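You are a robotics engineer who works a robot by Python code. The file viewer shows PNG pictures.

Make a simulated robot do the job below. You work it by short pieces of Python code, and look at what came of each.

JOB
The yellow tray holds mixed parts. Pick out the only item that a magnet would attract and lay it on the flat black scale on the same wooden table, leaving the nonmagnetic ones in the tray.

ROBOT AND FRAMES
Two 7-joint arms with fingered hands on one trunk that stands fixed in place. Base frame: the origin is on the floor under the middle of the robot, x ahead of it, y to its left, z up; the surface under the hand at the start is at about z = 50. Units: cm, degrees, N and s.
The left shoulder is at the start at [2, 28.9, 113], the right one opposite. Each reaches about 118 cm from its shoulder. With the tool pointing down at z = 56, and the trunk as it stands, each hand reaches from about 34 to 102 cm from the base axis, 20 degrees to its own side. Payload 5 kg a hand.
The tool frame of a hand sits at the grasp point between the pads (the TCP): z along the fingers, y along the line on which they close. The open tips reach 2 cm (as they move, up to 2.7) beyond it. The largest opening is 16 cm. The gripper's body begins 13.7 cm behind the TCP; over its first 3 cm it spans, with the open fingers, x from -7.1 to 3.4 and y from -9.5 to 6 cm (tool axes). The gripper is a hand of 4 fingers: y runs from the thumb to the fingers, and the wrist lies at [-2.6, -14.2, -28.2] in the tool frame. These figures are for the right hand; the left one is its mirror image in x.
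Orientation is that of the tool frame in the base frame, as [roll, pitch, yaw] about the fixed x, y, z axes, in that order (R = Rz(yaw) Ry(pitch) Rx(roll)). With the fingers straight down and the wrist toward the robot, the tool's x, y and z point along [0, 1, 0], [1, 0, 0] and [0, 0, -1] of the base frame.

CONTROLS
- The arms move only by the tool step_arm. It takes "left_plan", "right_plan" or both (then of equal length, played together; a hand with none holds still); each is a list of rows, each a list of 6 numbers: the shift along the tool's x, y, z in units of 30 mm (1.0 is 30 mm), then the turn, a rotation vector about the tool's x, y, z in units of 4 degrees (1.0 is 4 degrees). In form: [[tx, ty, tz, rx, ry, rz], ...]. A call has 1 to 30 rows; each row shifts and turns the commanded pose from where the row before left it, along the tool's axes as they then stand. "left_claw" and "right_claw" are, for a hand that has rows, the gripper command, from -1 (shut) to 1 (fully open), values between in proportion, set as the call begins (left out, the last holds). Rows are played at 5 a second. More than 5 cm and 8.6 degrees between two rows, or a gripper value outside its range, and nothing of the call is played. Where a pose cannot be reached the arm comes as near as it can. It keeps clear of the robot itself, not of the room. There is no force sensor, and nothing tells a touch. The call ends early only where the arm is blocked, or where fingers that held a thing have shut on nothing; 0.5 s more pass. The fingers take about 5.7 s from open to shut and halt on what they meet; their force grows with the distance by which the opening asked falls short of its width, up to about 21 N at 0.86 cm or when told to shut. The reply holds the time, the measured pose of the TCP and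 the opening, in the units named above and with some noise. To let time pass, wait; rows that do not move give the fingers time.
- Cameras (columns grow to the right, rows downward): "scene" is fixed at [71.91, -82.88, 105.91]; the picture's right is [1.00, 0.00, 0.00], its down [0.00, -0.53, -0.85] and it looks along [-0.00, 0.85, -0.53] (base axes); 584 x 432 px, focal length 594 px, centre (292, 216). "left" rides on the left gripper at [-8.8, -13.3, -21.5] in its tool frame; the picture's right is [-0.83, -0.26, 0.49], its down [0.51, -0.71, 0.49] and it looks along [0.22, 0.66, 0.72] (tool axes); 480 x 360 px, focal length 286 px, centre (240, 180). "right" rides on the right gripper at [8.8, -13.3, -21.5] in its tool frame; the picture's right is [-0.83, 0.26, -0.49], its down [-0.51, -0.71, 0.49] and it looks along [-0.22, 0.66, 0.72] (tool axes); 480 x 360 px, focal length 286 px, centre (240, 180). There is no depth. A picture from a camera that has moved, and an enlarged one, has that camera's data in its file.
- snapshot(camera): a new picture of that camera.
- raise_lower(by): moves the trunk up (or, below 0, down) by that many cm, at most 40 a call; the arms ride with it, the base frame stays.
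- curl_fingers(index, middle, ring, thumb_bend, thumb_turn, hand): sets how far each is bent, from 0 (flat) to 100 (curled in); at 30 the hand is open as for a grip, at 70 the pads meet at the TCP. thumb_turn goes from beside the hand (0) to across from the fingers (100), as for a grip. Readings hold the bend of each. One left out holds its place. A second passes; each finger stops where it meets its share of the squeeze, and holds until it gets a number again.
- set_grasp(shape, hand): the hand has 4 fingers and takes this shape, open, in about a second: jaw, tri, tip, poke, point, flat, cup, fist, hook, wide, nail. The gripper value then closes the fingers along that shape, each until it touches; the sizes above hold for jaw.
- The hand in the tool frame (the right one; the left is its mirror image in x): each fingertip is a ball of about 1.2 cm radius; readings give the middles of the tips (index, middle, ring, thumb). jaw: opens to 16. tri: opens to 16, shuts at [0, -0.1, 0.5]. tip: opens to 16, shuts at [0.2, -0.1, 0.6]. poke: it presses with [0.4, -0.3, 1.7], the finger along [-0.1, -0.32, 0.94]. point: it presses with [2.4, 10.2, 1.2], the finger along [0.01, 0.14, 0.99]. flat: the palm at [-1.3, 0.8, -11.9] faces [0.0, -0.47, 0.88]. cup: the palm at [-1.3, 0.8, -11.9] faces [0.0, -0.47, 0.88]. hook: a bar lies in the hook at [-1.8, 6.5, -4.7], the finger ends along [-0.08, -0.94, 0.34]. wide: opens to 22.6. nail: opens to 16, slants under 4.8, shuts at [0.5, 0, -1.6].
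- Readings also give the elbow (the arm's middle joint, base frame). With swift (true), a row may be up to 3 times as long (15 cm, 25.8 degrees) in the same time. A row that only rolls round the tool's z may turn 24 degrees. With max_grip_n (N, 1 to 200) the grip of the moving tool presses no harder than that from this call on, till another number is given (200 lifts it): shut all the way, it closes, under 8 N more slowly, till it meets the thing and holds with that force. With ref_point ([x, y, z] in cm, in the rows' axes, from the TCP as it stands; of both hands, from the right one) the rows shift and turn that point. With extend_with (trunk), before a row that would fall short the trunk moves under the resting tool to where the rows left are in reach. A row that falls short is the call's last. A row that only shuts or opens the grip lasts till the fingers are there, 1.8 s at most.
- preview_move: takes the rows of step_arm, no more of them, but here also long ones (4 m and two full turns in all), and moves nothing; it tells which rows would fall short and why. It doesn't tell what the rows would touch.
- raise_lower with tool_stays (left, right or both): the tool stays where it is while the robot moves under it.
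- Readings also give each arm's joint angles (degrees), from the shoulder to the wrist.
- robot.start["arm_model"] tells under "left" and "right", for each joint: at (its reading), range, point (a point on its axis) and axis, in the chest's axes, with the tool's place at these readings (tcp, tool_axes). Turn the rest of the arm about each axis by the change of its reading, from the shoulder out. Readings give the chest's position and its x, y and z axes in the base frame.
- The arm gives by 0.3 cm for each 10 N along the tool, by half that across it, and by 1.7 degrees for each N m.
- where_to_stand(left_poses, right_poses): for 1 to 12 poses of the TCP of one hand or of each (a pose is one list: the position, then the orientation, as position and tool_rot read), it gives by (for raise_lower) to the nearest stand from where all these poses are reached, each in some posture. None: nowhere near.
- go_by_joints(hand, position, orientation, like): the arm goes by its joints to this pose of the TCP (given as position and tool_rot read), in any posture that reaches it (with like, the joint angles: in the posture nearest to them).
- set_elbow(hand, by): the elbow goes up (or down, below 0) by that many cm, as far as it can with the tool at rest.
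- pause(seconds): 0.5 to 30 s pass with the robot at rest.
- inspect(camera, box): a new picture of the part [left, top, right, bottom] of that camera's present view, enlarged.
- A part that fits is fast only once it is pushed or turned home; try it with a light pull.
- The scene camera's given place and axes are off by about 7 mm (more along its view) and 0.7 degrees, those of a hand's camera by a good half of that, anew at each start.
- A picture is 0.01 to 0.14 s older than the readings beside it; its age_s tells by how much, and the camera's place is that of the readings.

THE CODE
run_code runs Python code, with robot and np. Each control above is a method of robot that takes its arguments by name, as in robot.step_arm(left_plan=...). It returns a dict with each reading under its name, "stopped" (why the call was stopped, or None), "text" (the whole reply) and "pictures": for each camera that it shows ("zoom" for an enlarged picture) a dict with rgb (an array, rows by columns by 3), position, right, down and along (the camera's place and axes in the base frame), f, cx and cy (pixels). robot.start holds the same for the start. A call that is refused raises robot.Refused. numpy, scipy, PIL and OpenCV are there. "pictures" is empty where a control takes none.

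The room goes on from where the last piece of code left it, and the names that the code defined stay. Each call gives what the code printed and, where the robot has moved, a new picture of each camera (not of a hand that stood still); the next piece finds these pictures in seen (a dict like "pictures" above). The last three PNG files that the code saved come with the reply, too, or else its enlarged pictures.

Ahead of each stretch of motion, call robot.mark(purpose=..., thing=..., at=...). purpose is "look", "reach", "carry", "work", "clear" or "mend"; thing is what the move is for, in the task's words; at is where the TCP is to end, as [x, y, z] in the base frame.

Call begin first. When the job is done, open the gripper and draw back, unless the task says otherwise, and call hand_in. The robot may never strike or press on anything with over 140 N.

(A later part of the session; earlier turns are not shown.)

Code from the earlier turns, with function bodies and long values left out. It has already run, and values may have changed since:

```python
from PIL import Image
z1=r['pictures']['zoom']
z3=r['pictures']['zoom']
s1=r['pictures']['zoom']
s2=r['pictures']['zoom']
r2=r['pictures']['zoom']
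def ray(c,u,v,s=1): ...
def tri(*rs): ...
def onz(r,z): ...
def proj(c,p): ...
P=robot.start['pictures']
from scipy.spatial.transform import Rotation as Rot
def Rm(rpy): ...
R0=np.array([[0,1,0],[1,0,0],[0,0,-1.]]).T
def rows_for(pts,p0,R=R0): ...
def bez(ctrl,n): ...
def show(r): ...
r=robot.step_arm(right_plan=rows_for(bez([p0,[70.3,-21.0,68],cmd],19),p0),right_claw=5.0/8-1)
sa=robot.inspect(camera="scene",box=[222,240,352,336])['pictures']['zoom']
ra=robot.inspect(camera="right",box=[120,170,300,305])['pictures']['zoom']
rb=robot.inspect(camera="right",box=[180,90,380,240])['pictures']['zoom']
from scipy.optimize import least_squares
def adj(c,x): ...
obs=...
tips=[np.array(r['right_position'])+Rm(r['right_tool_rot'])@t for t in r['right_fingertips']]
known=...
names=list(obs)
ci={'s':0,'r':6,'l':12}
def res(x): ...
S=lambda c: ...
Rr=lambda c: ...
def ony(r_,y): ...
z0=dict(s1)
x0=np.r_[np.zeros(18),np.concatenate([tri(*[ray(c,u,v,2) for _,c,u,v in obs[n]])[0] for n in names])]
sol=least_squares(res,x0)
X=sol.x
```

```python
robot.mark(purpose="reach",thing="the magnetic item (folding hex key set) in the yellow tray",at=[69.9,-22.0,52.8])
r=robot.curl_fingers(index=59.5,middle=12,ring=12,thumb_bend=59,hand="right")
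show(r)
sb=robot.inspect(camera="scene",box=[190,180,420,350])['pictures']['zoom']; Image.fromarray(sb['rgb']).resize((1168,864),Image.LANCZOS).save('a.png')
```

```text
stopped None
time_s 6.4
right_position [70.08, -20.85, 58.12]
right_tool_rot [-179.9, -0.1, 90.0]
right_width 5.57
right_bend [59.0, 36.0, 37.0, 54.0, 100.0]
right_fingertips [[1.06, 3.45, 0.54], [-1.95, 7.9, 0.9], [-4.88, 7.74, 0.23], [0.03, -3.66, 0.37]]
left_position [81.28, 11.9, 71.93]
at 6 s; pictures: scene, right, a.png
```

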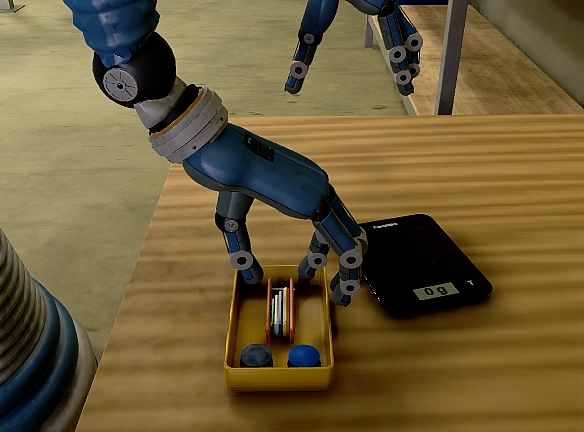

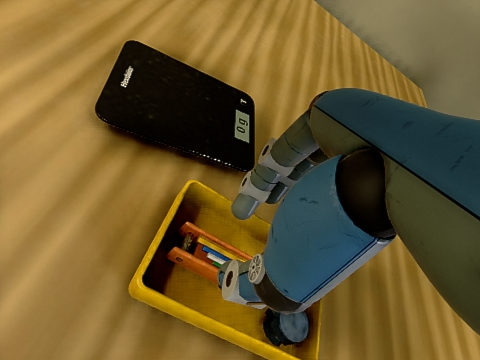

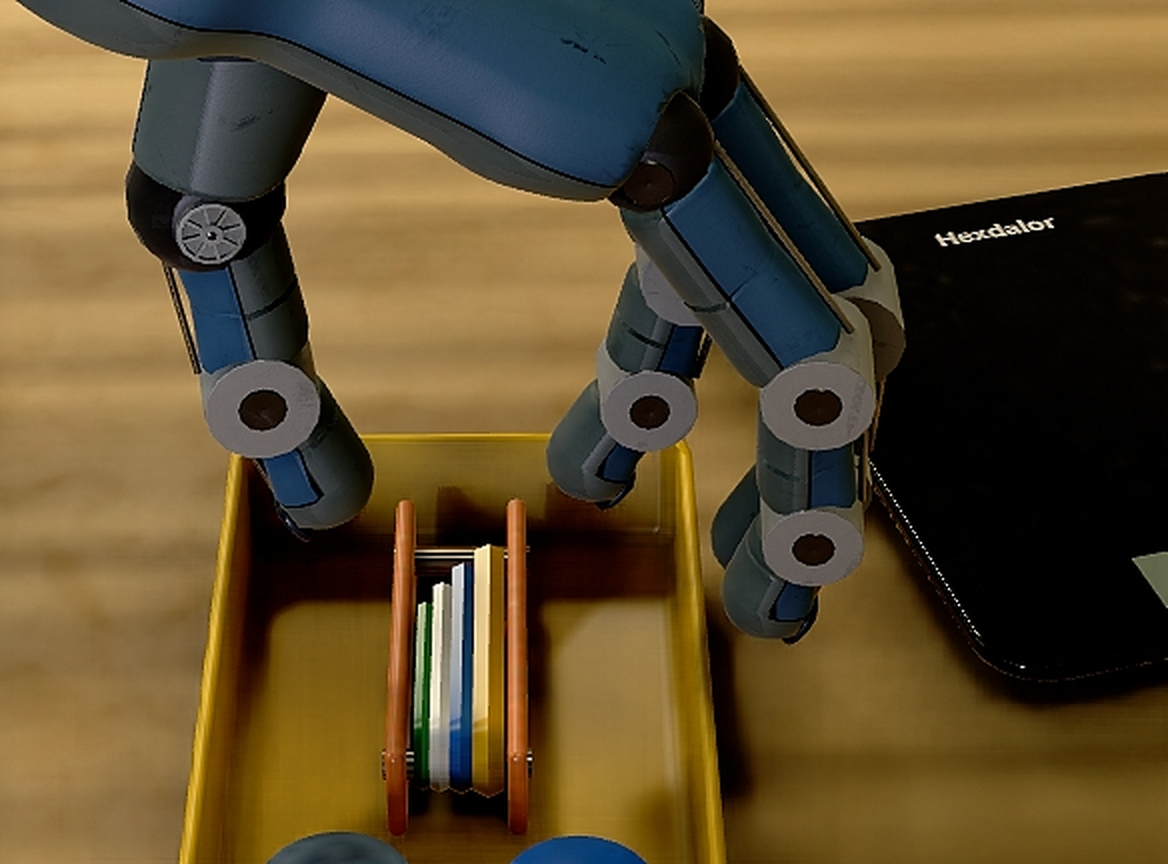

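```python
q=robot.inspect(camera="scene",box=[190,180,420,350]); print(q['text']); sb=q['pictures']['zoom']; Image.fromarray(sb['rgb']).resize((1168,864),Image.LANCZOS).save('a.png')
print(robot.preview_move(right_plan=[[0,0,0,0,0,0]])['text'])
```

```text
2.54 times; it has an f, cx and cy of its own
every row is in reach
right fingertips at the last pose, as now bent (base frame): [[73.6, -19.8, 57.6], [78.1, -22.8, 57.3], [78.0, -25.8, 58.0], [66.6, -20.9, 57.8]]
at 6 s; pictures: scene, a.png
```

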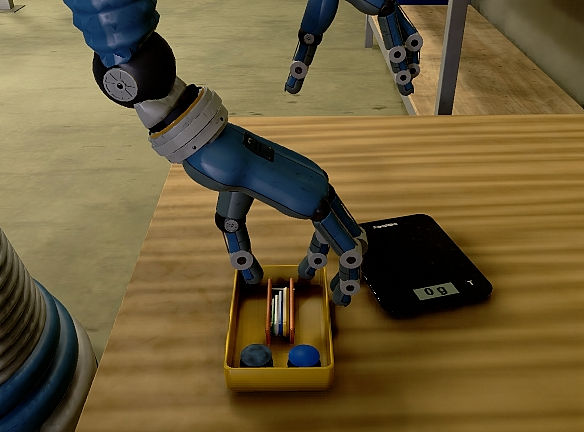

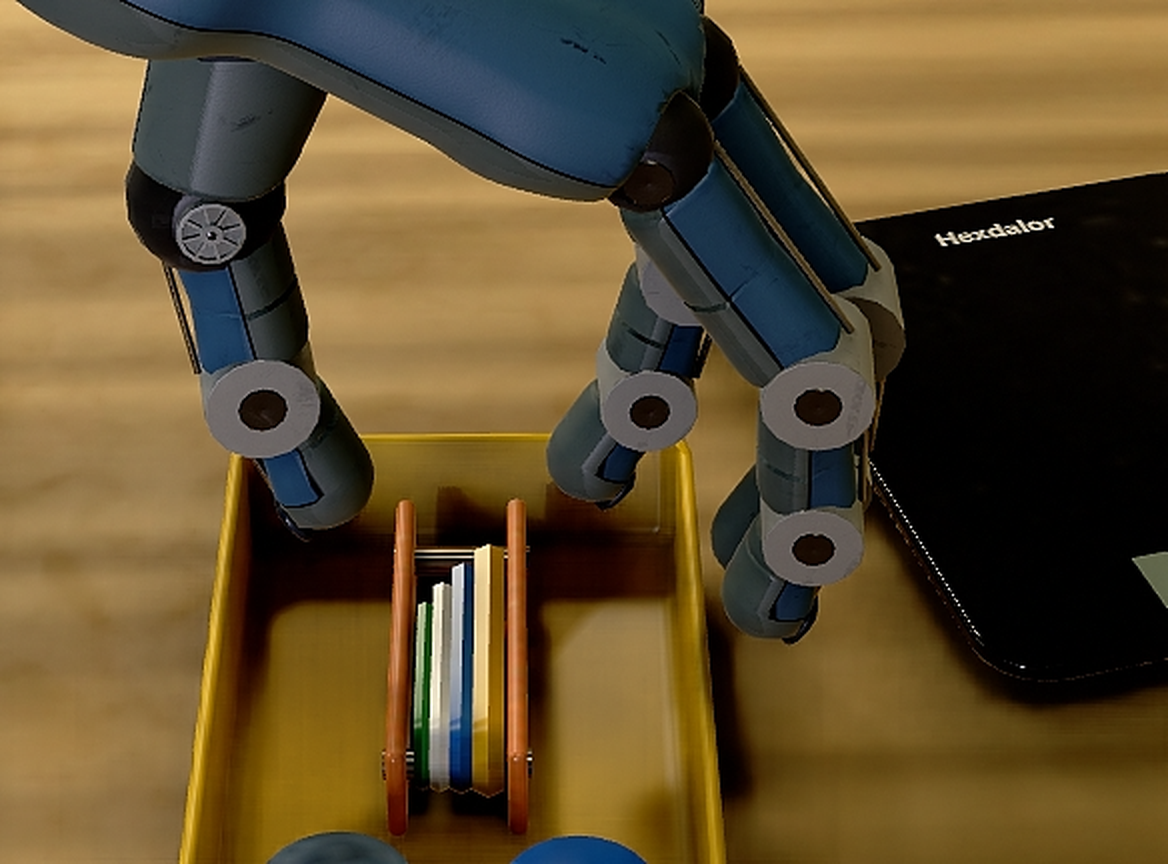

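```python
def plan(r,ctrl,n,Rt=None):
    p=np.array(r['right_position'],float); R=Rm(r['right_tool_rot'])
    pts=bez([p]+list(ctrl),n)
    rv=np.zeros(3) if Rt is None else Rot.from_matrix(R.T@Rt).as_rotvec()
    u=np.arange(0,n+1)/n; u=0.8*(3*u**2-2*u**3)+0.2*u; out=[]
    for q,du in zip(pts,np.diff(u)):
        out.append([float(v) for v in list(R.T@(q-p)/3)+list(np.degrees(rv*du)/4)]); p=q; R=R@Rot.from_rotvec(rv*du).as_matrix()
    return out
def tipsb(r): return np.round([np.array(r['right_position'])+Rm(r['right_tool_rot'])@t for t in r['right_fingertips']],2)
Rg=R0@Rot.from_rotvec([np.radians(-3),0,0]).as_matrix()
r=robot.step_arm(right_plan=plan(r,[[69.85,-22.0,55.6]],5,Rg)); show(r); print(tipsb(r))
sb=robot.inspect(camera="scene",box=[215,245,375,363])['pictures']['zoom']; Image.fromarray(sb['rgb']).resize((1168,864),Image.LANCZOS).save('a.png')
```

```text
stopped None
time_s 8.1
right_position [70.03, -22.0, 55.73]
right_tool_rot [176.9, -0.1, 90.1]
right_width 5.45
right_bend [59.0, 16.0, 15.0, 51.0, 100.0]
right_fingertips [[1.06, 3.45, 0.54], [-1.93, 12.97, -0.49], [-5.31, 12.76, -1.46], [0.03, -3.42, 0.38]]
left_position [81.34, 11.91, 71.82]
[[ 73.5  -20.93  55.38]
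 [ 82.96 -23.91  56.92]
 [ 82.7  -27.29  57.87]
 [ 66.64 -21.97  55.17]]
at 8 s; pictures: scene, right, a.png
```

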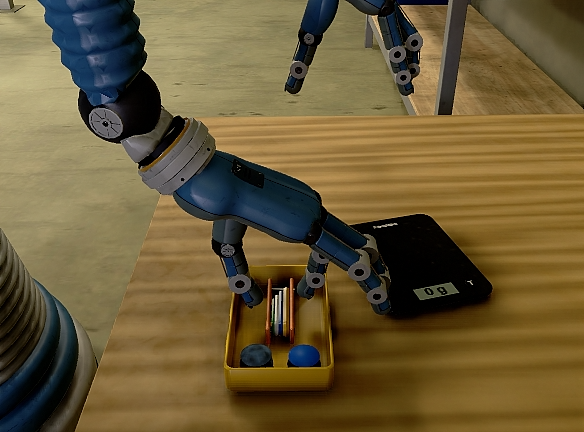

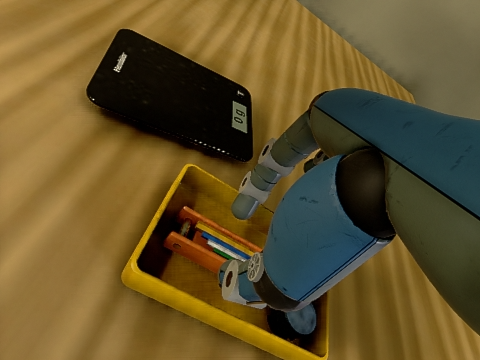

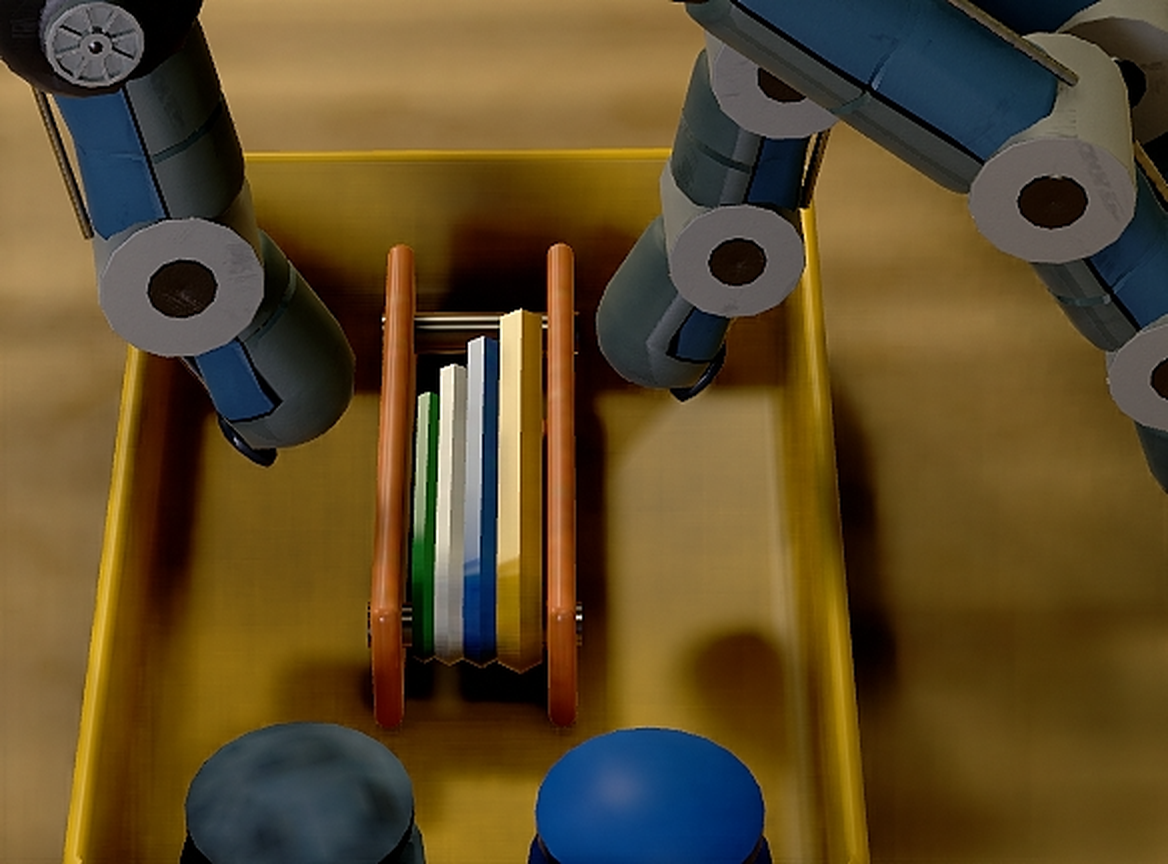

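```python
Rg=R0@Rot.from_rotvec([np.radians(-1.5),0,0]).as_matrix()
r=robot.step_arm(right_plan=plan(r,[[70.05,-22.0,52.7]],6,Rg)); show(r); print(tipsb(r))
sb=robot.inspect(camera="scene",box=[215,245,375,363])['pictures']['zoom']; Image.fromarray(sb['rgb']).resize((1168,864),Image.LANCZOS).save('a.png')
if r['stopped'] is None and abs(r['right_position'][2]-52.7)<0.3:
    r=robot.curl_fingers(index=70,thumb_bend=70,hand="right"); show(r); print(tipsb(r))
    sb=robot.inspect(camera="scene",box=[215,245,375,363])['pictures']['zoom']; Image.fromarray(sb['rgb']).resize((1168,864),Image.LANCZOS).save('b.png')
```

```text
stopped None
time_s 9.7
right_position [69.99, -22.1, 52.49]
right_tool_rot [178.3, 0.2, 90.1]
right_width 5.57
right_bend [59.0, 12.0, 12.0, 60.0, 100.0]
right_fingertips [[1.06, 3.45, 0.54], [-1.88, 14.03, -0.88], [-5.25, 13.26, -1.62], [-0.02, -3.54, 0.37]]
left_position [81.34, 11.9, 71.82]
[[ 73.45 -21.04  52.05]
 [ 83.99 -23.95  53.79]
 [ 83.21 -27.32  54.52]
 [ 66.46 -22.13  52.02]]
stopped None
time_s 11.1
right_position [70.05, -22.09, 52.94]
right_tool_rot [178.6, 0.0, 90.1]
right_width 4.24
right_bend [57.0, 12.0, 12.0, 72.0, 98.0]
right_fingertips [[1.12, 3.47, 0.99], [-1.88, 14.03, -0.88], [-5.25, 13.26, -1.62], [0.7, -2.36, 0.7]]
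left_position [81.32, 11.92, 71.8]
[[ 73.54 -20.96  52.04]
 [ 84.06 -23.95  54.16]
 [ 83.28 -27.32  54.88]
 [ 67.71 -21.39  52.18]]
at 11 s; pictures: scene, right, a.png, b.png
```

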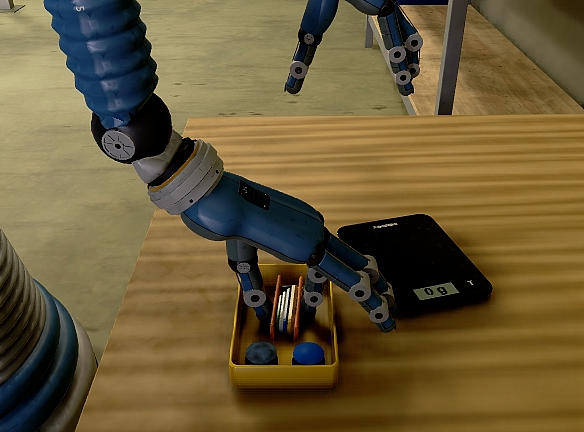

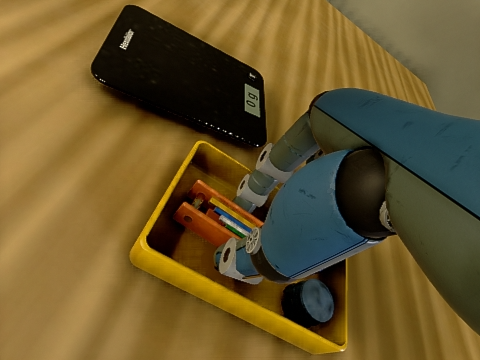

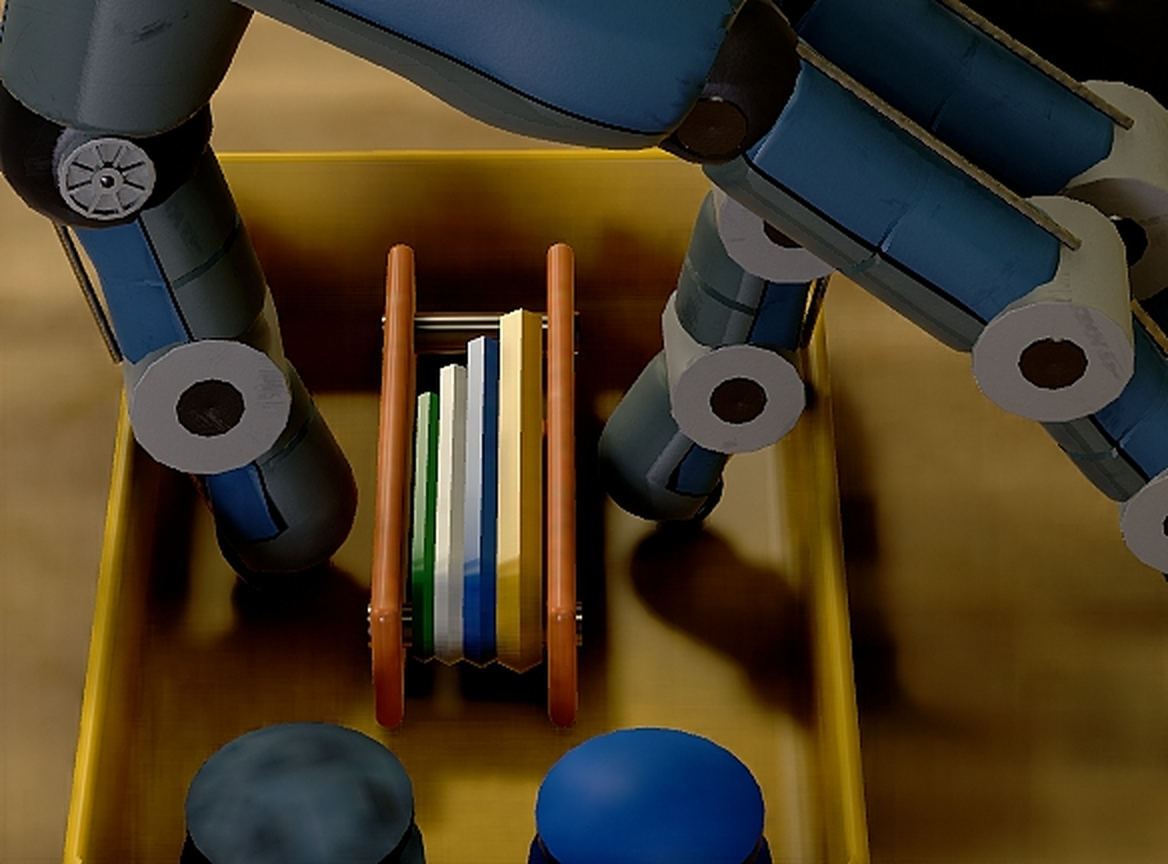

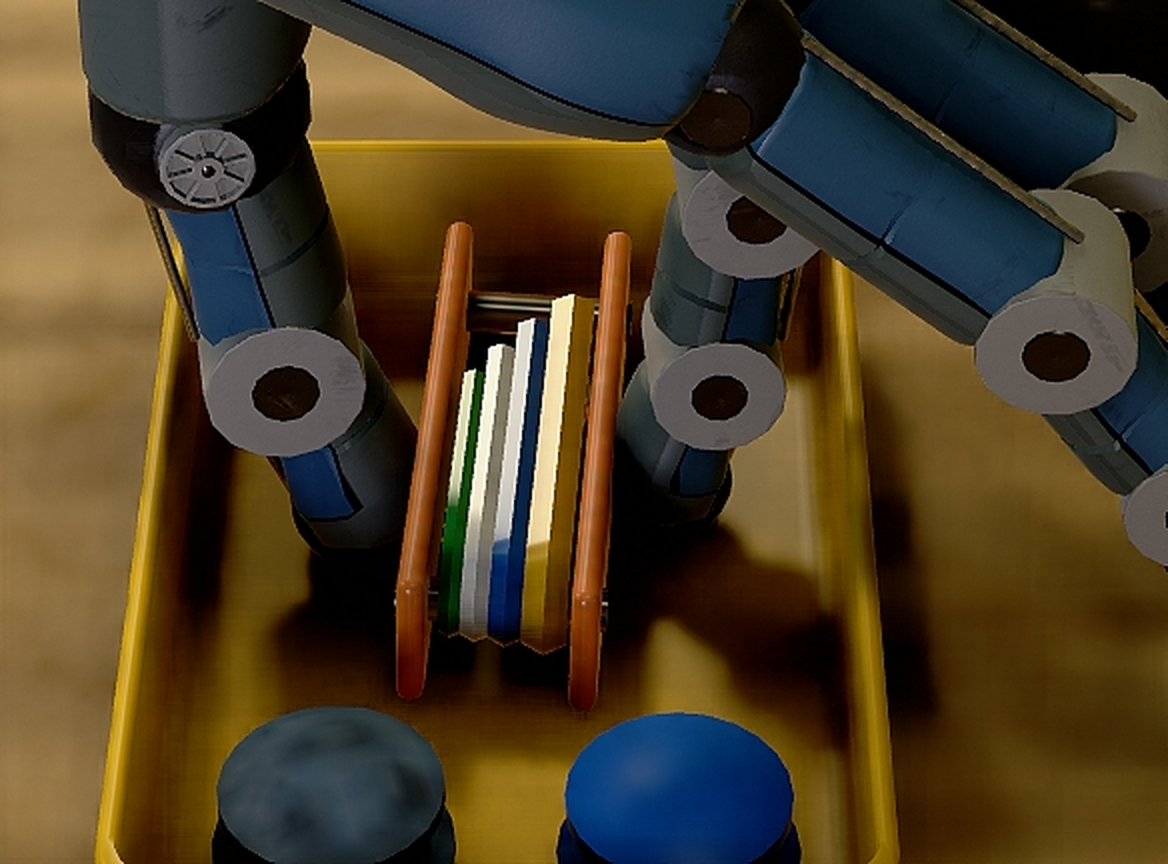

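```python
rg=r
robot.mark(purpose="carry",thing="the magnetic item (folding hex key set) to the flat black scale",at=[89.0,-9.8,54.4])
r=robot.step_arm(right_plan=plan(r,[[70.05,-22.09,59.4]],8)); show(r); print(tipsb(r))
sc=robot.inspect(camera="scene",box=[215,225,375,343])['pictures']['zoom']; Image.fromarray(sc['rgb']).resize((1168,864),Image.LANCZOS).save('a.png')
rc=robot.inspect(camera="right",box=[150,150,310,270])['pictures']['zoom']; Image.fromarray(rc['rgb']).resize((960,720),Image.LANCZOS).save('b.png')
```

```text
stopped None
time_s 13.4
right_position [70.04, -22.13, 59.0]
right_tool_rot [178.3, 0.2, 90.0]
right_width 4.29
right_bend [55.0, 12.0, 12.0, 70.0, 100.0]
right_fingertips [[1.33, 3.41, 1.17], [-1.88, 14.03, -0.88], [-5.25, 13.26, -1.62], [0.36, -2.31, 0.64]]
left_position [81.34, 11.91, 71.82]
[[ 73.48 -20.8   57.93]
 [ 84.04 -24.01  60.3 ]
 [ 83.25 -27.37  61.03]
 [ 67.75 -21.77  58.29]]
at 13 s; pictures: scene, right, a.png, b.png
```

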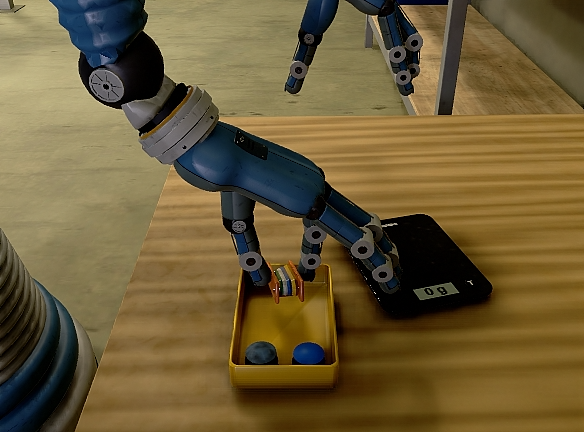

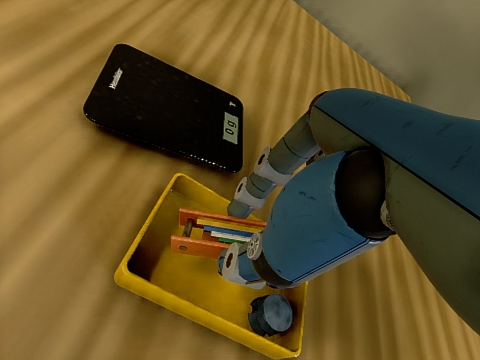

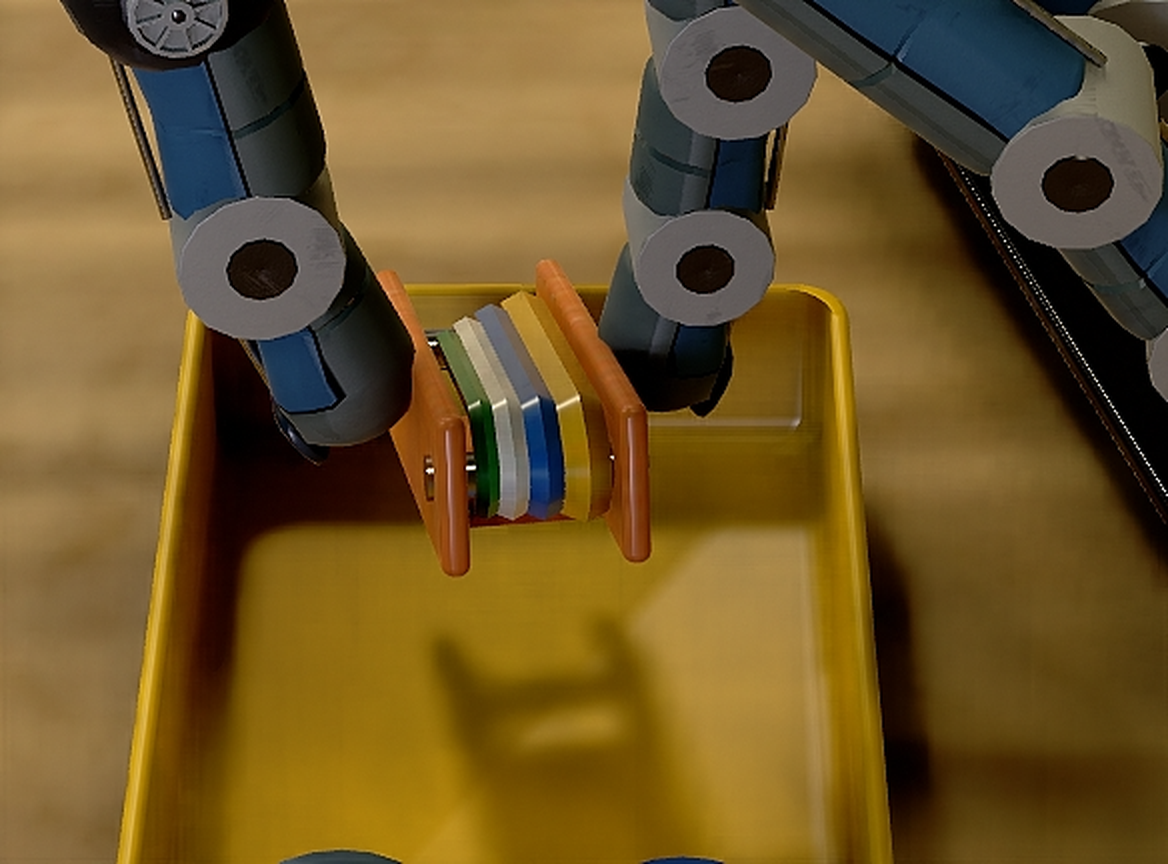

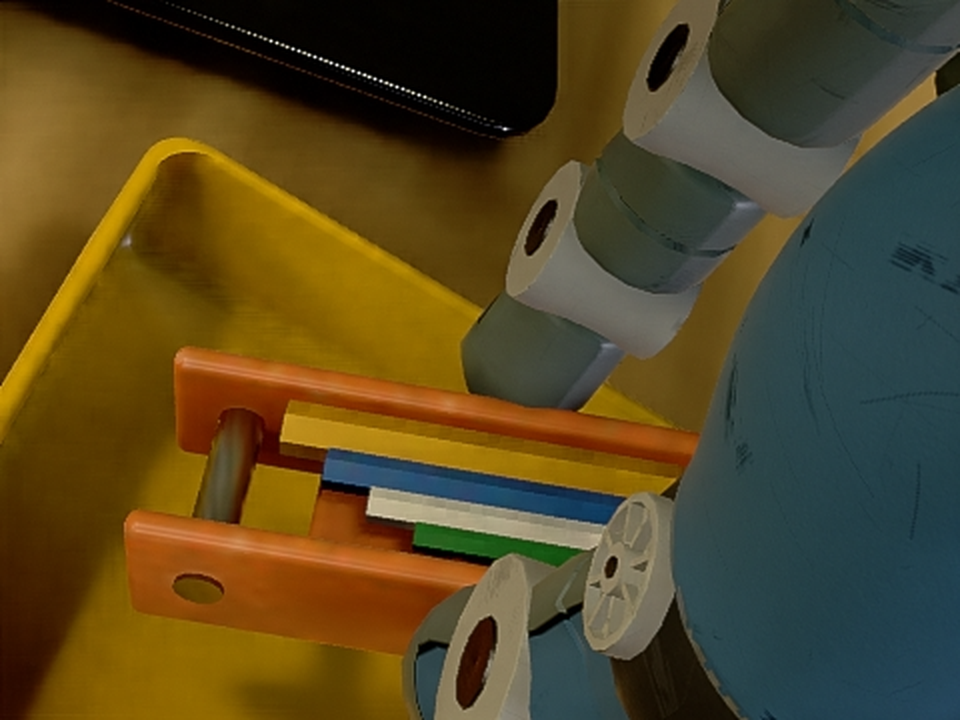

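```python
M={'Af':[-1.55,5.08,1.32],'Bf':[1.55,5.08,1.32],'An':[-1.55,-5.08,1.32],'Bn':[1.55,-5.08,1.32],'Anb':[-1.55,-5.08,-1.32],'Bnb':[1.55,-5.08,-1.32],'Afb':[-1.55,5.08,-1.32],'Bfb':[1.55,5.08,-1.32],'y':[0.8,3.26,1.3]}
def fitpose(ob,x0):
    def f(x):
        R=Rot.from_euler('xyz',x[3:],degrees=True).as_matrix(); o=[]
        for n,c,u,v in ob: o+=list(2*proj(c,x[:3]+R@M[n])-[u,v])
        return o
    s=least_squares(f,x0); print(s.x.round(2),np.round(s.fun)); R=Rot.from_euler('xyz',s.x[3:],degrees=True).as_matrix()
    for n in ['Afb','Bfb','Anb','Bnb']: print(n,(s.x[:3]+R@M[n]).round(2))
    return s.x[:3],R
a,b=S(sc),Rr(rc)
po,Ro=fitpose([('Af',a,388,275),('Bf',a,546,265),('An',a,453,425),('Bn',a,634,410),('Anb',a,456,570),('Bnb',a,638,556),('Af',b,135,519),('Bf',b,185,355),('y',b,286,407)],[70.5,-21,58,-25,0,10])
print([ (Ro.T@(t-po)).round(2) for t in tipsb(r)[[0,3]]])
for uv in [(68,178),(668,80),(1115,597),(405,745)]: print(onz(ray(S(s2),*uv,2),51.85))
```

```text
[ 70.48 -21.04  56.79 -22.42   2.32   8.66] [-4.  2. -2.  2. -0. -3. -1. -1.  2.  2. -1.  2.  2. -3. -0. -4. -0.  0.]
Afb [ 68.19 -17.15  53.7 ]
Bfb [ 71.25 -16.69  53.57]
Anb [ 69.76 -26.41  57.57]
Bnb [ 72.82 -25.95  57.44]
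[array([ 2.96, -0.68,  1.09]), array([-2.86, -0.81,  1.16])]
[78.77 -0.79 51.85]
[94.97  3.68 51.85]
[100.52 -17.73  51.85]
[ 84.39 -22.31  51.85]
at 13 s; pictures: none, as the robot has not moved
```

```python
import cv2
q=robot.inspect(camera="right",box=[150,150,310,270]); rd=q['pictures']['zoom']; print(q.keys(),rc['age_s'],rd['age_s'])
sd=robot.inspect(camera="scene",box=[215,225,375,343])['pictures']['zoom']
def omask(im):
    h=cv2.cvtColor(im,cv2.COLOR_RGB2HSV); m=(h[...,0]<14)&(h[...,1]>130)&(h[...,2]>90); ys,xs=np.nonzero(m); return m.sum(),xs.mean().round(2),ys.mean().round(2)
print(omask(rc['rgb']),omask(rd['rgb'])); print(omask(sc['rgb']),omask(sd['rgb']))
Image.fromarray(sd['rgb']).resize((1168,864),Image.LANCZOS).save('a.png')
print(r['text'])
```

```text
dict_keys(['stopped', 'text', '3.00 times; it has an f, cx and cy of its own', 'pictures']) 0.082 0.082
(np.int64(7677), np.float64(176.03), np.float64(243.11)) (np.int64(7609), np.float64(176.92), np.float64(242.63))
(np.int64(3018), np.float64(270.92), np.float64(220.85)) (np.int64(3035), np.float64(270.55), np.float64(220.5))
time_s: 13.4
left_position: [81.34, 11.91, 71.82]
left_tool_rot: [-179.9, 0.0, 90.0]
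left_width: 15.95
left_shape: jaw
left_bend: [30.0, 30.0, 30.0, 30.0, 97.0]
left_fingertips: [[-1.11, 9.02, 0.48], [1.85, 9.28, 0.62], [4.78, 9.27, -0.08], [-0.02, -9.34, 0.31]]
left_joint angles: [120.5, -4.5, 13.7, 87.4, 72.4, 14.8, -69.2]
left_elbow: [42.27, 24.38, 132.69]
right_position: [70.04, -22.13, 59.0]
right_tool_rot: [178.3, 0.2, 90.0]
right_width: 4.29
right_shape: fingers
right_bend: [55.0, 12.0, 12.0, 70.0, 100.0]
right_fingertips: [[1.33, 3.41, 1.17], [-1.88, 14.03, -0.88], [-5.25, 13.26, -1.62], [0.36, -2.31, 0.64]]
right_joint angles: [113.2, 0.3, 5.8, 104.3, 11.1, 30.9, -11.7]
right_elbow: [44.61, -28.62, 127.62]
right joints allow a turn about the tool's z of: [340.0, -190.0]
trunk travel left (down, up): [-13.2, 55.8]
chest position: [0.95, -0.12, 112.92]
chest axes: [[1.0, 0.0, -0.009], [0.0, 1.0, 0.0006], [0.009, -0.0006, 1.0]]
at 13 s; pictures: a.png
```

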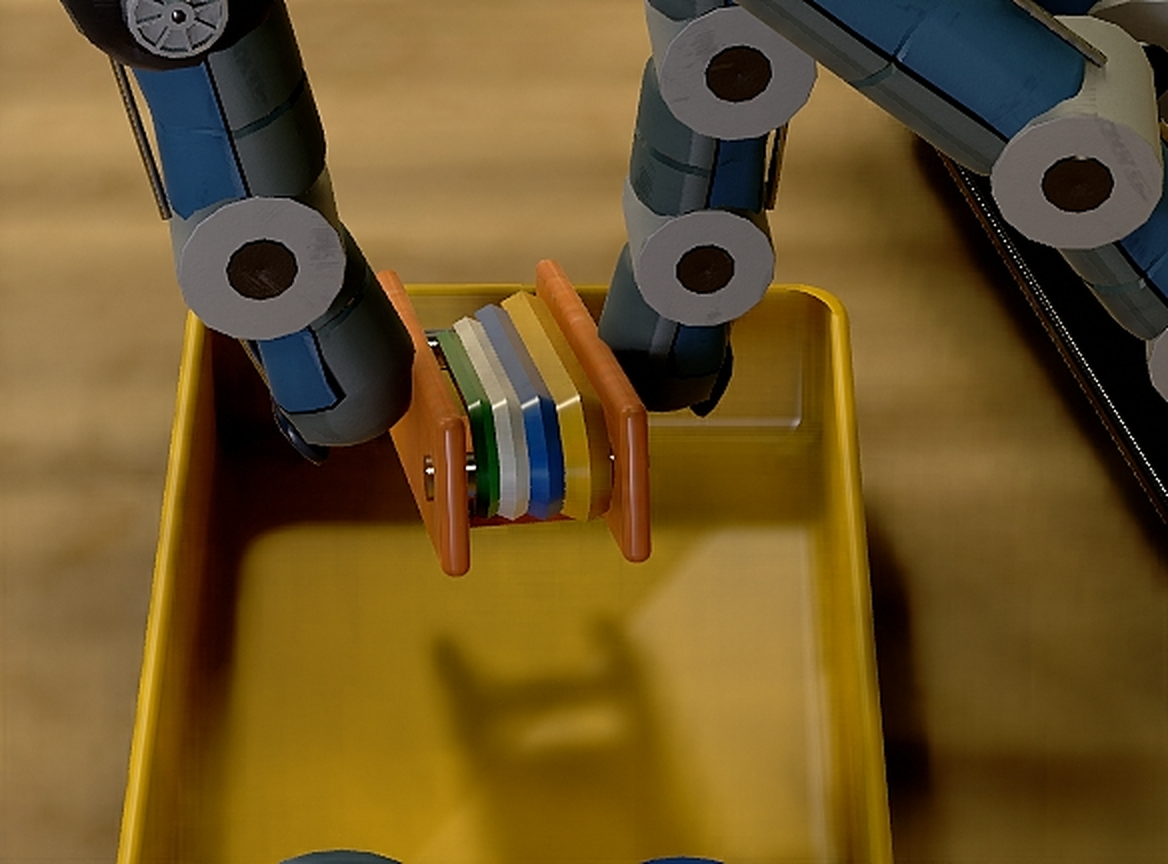

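```python
r=robot.step_arm(right_plan=plan(r,[[70.3,-22.0,60.8]],4)); show(r); print(tipsb(r))
se=robot.inspect(camera="scene",box=[215,215,375,333])['pictures']['zoom']; Image.fromarray(se['rgb']).resize((1168,864),Image.LANCZOS).save('a.png')
re_=robot.inspect(camera="right",box=[150,150,310,270])['pictures']['zoom']; Image.fromarray(re_['rgb']).resize((960,720),Image.LANCZOS).save('b.png')
print(omask(rd['rgb']),omask(re_['rgb']))
```

```text
stopped None
time_s 14.5
right_position [70.26, -22.09, 60.98]
right_tool_rot [178.4, 0.2, 90.0]
right_width 4.29
right_bend [55.0, 12.0, 12.0, 70.0, 100.0]
right_fingertips [[1.33, 3.41, 1.17], [-1.88, 14.03, -0.88], [-5.25, 13.26, -1.62], [0.36, -2.31, 0.64]]
left_position [81.34, 11.92, 71.82]
[[ 73.7  -20.76  59.9 ]
 [ 84.26 -23.97  62.26]
 [ 83.47 -27.33  62.99]
 [ 67.97 -21.73  60.27]]
(np.int64(7609), np.float64(176.92), np.float64(242.63)) (np.int64(7509), np.float64(177.65), np.float64(240.91))
at 15 s; pictures: scene, right, a.png, b.png
```

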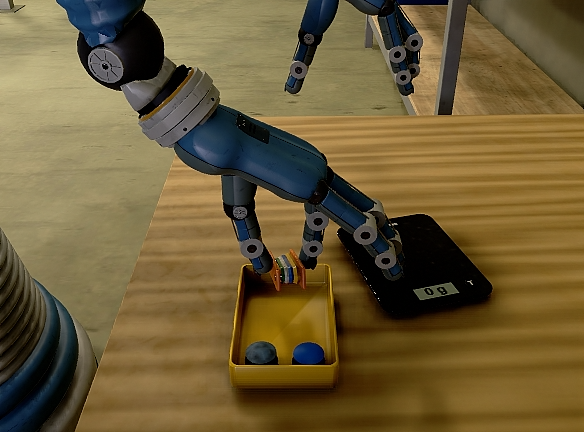

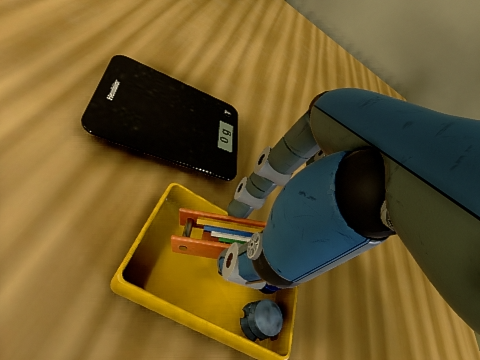

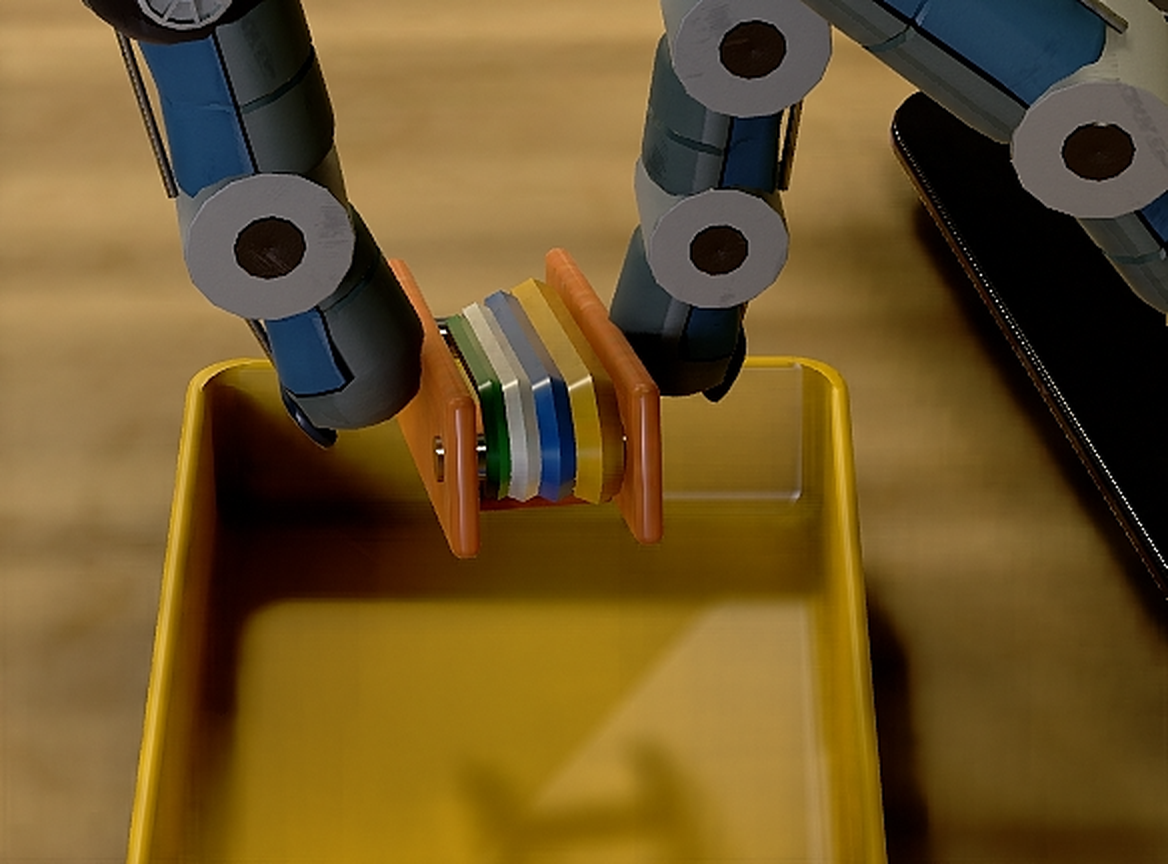

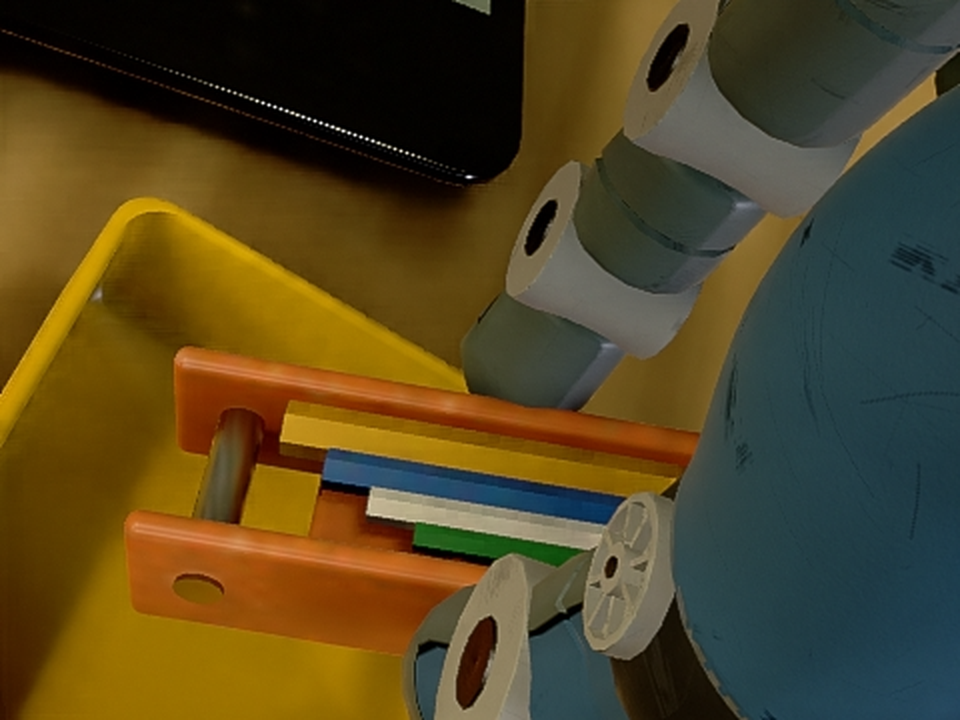

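```python
p=np.array(r['right_position']); Rn=Rm(r['right_tool_rot'])
fin=np.array([89.1,-10.4,55.3]); ey=np.array([-np.sin(np.radians(8.7)),np.cos(np.radians(8.7)),0])
def arc(a):
    a=np.radians(a); h=5.83*np.cos(a)-2.44*np.sin(a); v=5.83*np.sin(a)+2.44*np.cos(a)
    return fin+ey*(5.83-h)+np.array([0,0,v-2.44])
pts=bez([p,[88.9,-9.0,62.0],arc(22.4)],17)+[arc(a) for a in (18.5,14.5,10.5,6.5,3,0.8,0)]
robot.mark(purpose="carry",thing="the magnetic item (folding hex key set) to the flat black scale",at=[float(v) for v in fin])
r=robot.step_arm(right_plan=[[float(v) for v in w] for w in rows_for(pts,p,Rn)]); show(r); print(tipsb(r))
sf=robot.inspect(camera="scene",box=[335,195,495,313])['pictures']['zoom']; Image.fromarray(sf['rgb']).resize((1168,864),Image.LANCZOS).save('a.png')
rf=robot.inspect(camera="right",box=[150,150,310,270])['pictures']['zoom']; Image.fromarray(rf['rgb']).resize((960,720),Image.LANCZOS).save('b.png')
```

```text
stopped None
time_s 19.6
right_position [89.16, -10.14, 55.16]
right_tool_rot [178.3, 0.2, 90.1]
right_width 4.28
right_bend [56.0, 12.0, 12.0, 70.0, 100.0]
right_fingertips [[1.28, 3.29, 1.24], [-1.88, 14.03, -0.88], [-5.25, 13.26, -1.62], [0.36, -2.31, 0.64]]
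left_position [81.35, 11.94, 71.89]
[[ 92.48  -8.86  54.01]
 [103.16 -11.99  56.46]
 [102.38 -15.36  57.19]
 [ 86.87  -9.79  54.45]]
at 20 s; pictures: scene, right, a.png, b.png
```

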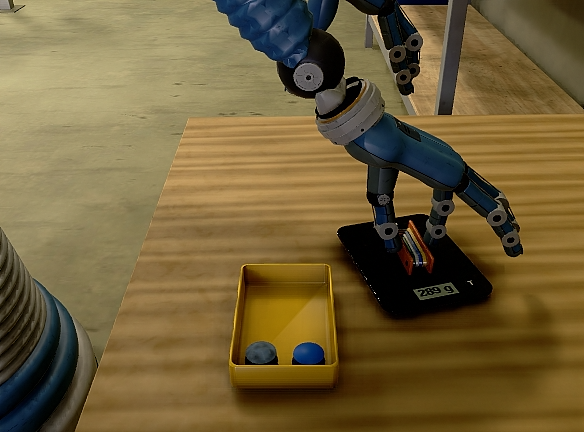

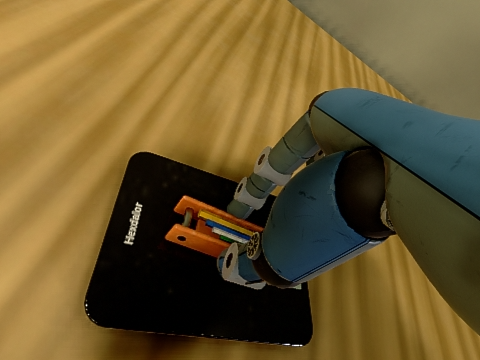

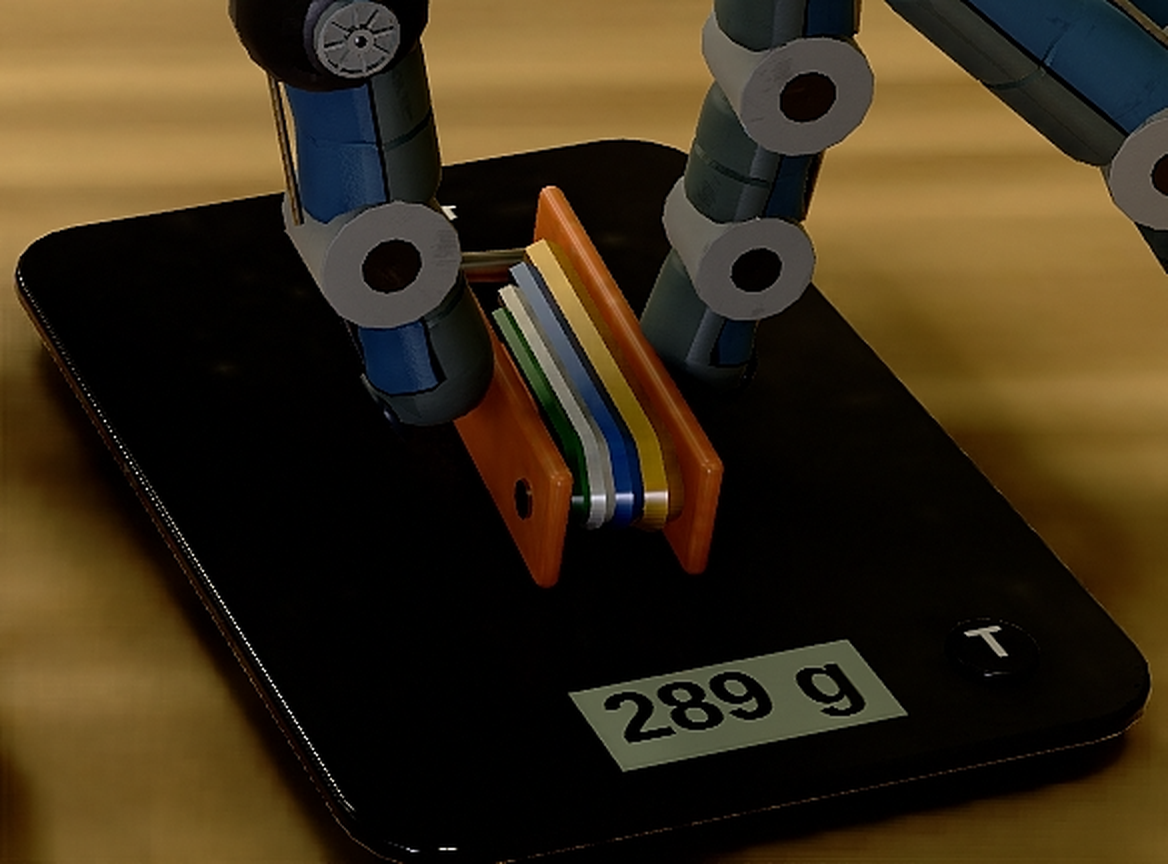

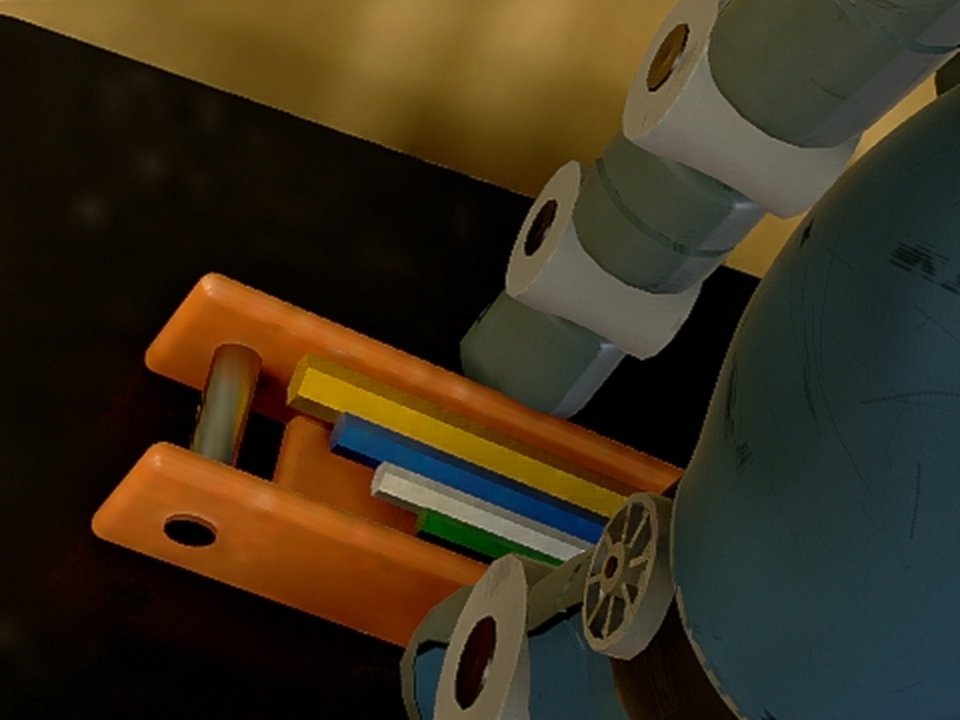

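```python
robot.mark(purpose="clear",thing="the magnetic item (folding hex key set) on the flat black scale",at=[85,-17,69])
r=robot.curl_fingers(index=45,thumb_bend=45,hand="right"); show(r)
t=np.array(r['right_fingertips'])
if t[0,1]-t[3,1]>7.2:
    p=np.array(r['right_position'])
    r=robot.step_arm(right_plan=plan(r,[p+[0,0,11],[85,-17,69]],13),right_claw=1.0); show(r)
sg=robot.inspect(camera="scene",box=[215,185,505,400])['pictures']['zoom']; Image.fromarray(sg['rgb']).resize((1168,864),Image.LANCZOS).save('a.png')
```

```text
stopped None
time_s 21.9
right_position [89.08, -10.25, 55.09]
right_tool_rot [178.4, 0.2, 90.1]
right_width 11.74
right_bend [42.0, 12.0, 12.0, 36.0, 99.0]
right_fingertips [[1.03, 6.77, 0.78], [-1.88, 14.03, -0.88], [-5.25, 13.26, -1.62], [-0.04, -6.48, 0.41]]
left_position [81.36, 11.93, 71.86]
stopped None
time_s 25.0
right_position [85.07, -16.99, 69.05]
right_tool_rot [178.3, 0.1, 90.1]
right_width 15.89
right_bend [30.0, 30.0, 30.0, 30.0, 97.0]
right_fingertips [[1.09, 9.07, 0.53], [-1.95, 9.31, 0.56], [-4.87, 9.28, 0.01], [-0.05, -9.32, 0.3]]
left_position [81.36, 11.89, 71.86]
at 25 s; pictures: scene, right, a.png
```

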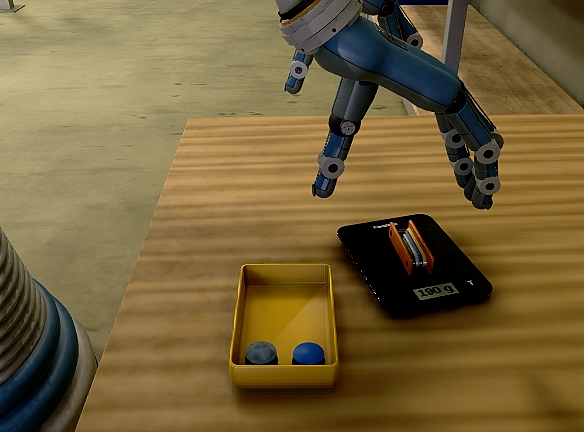

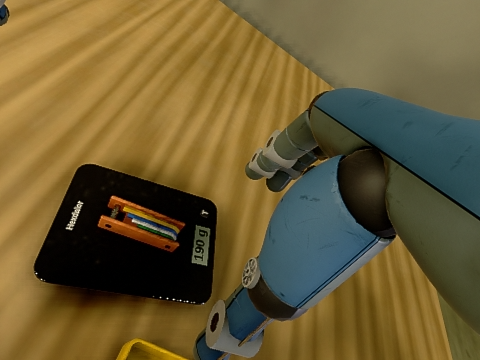

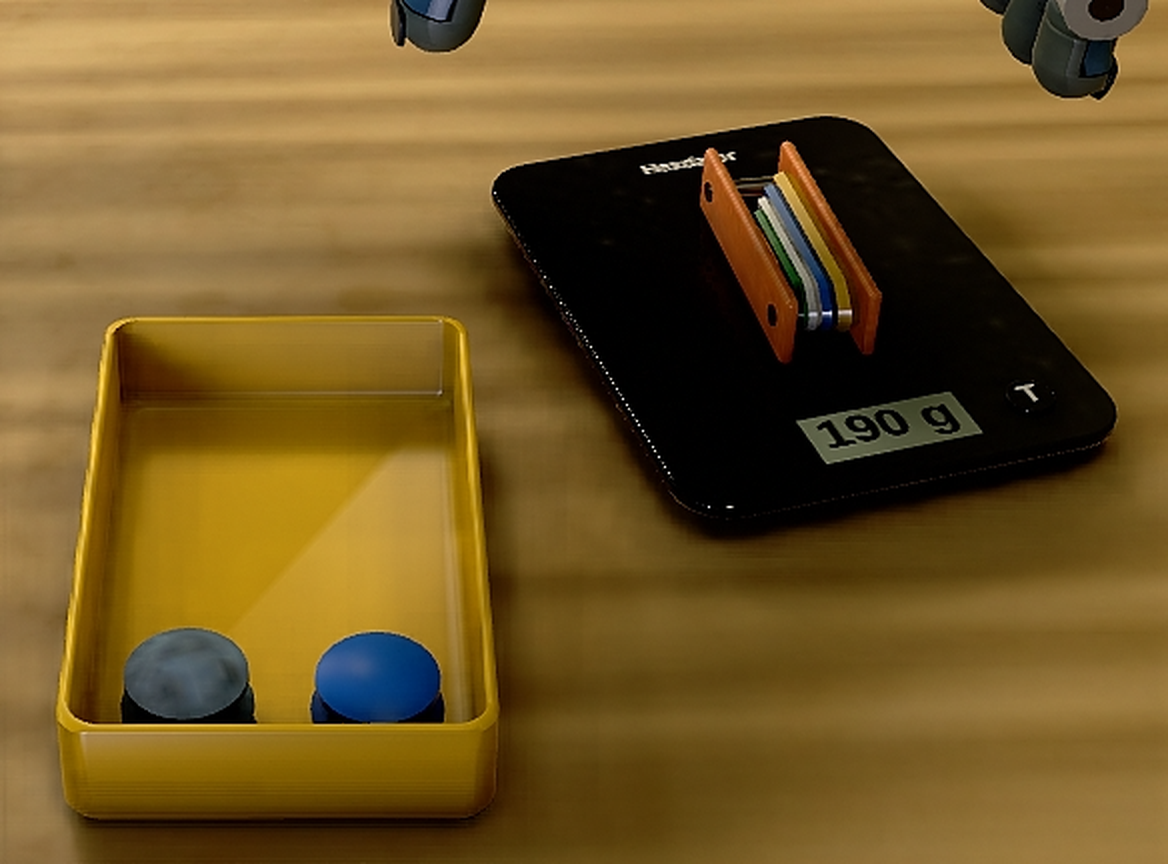

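Request:
hand_in()

```text
Handed in.
```

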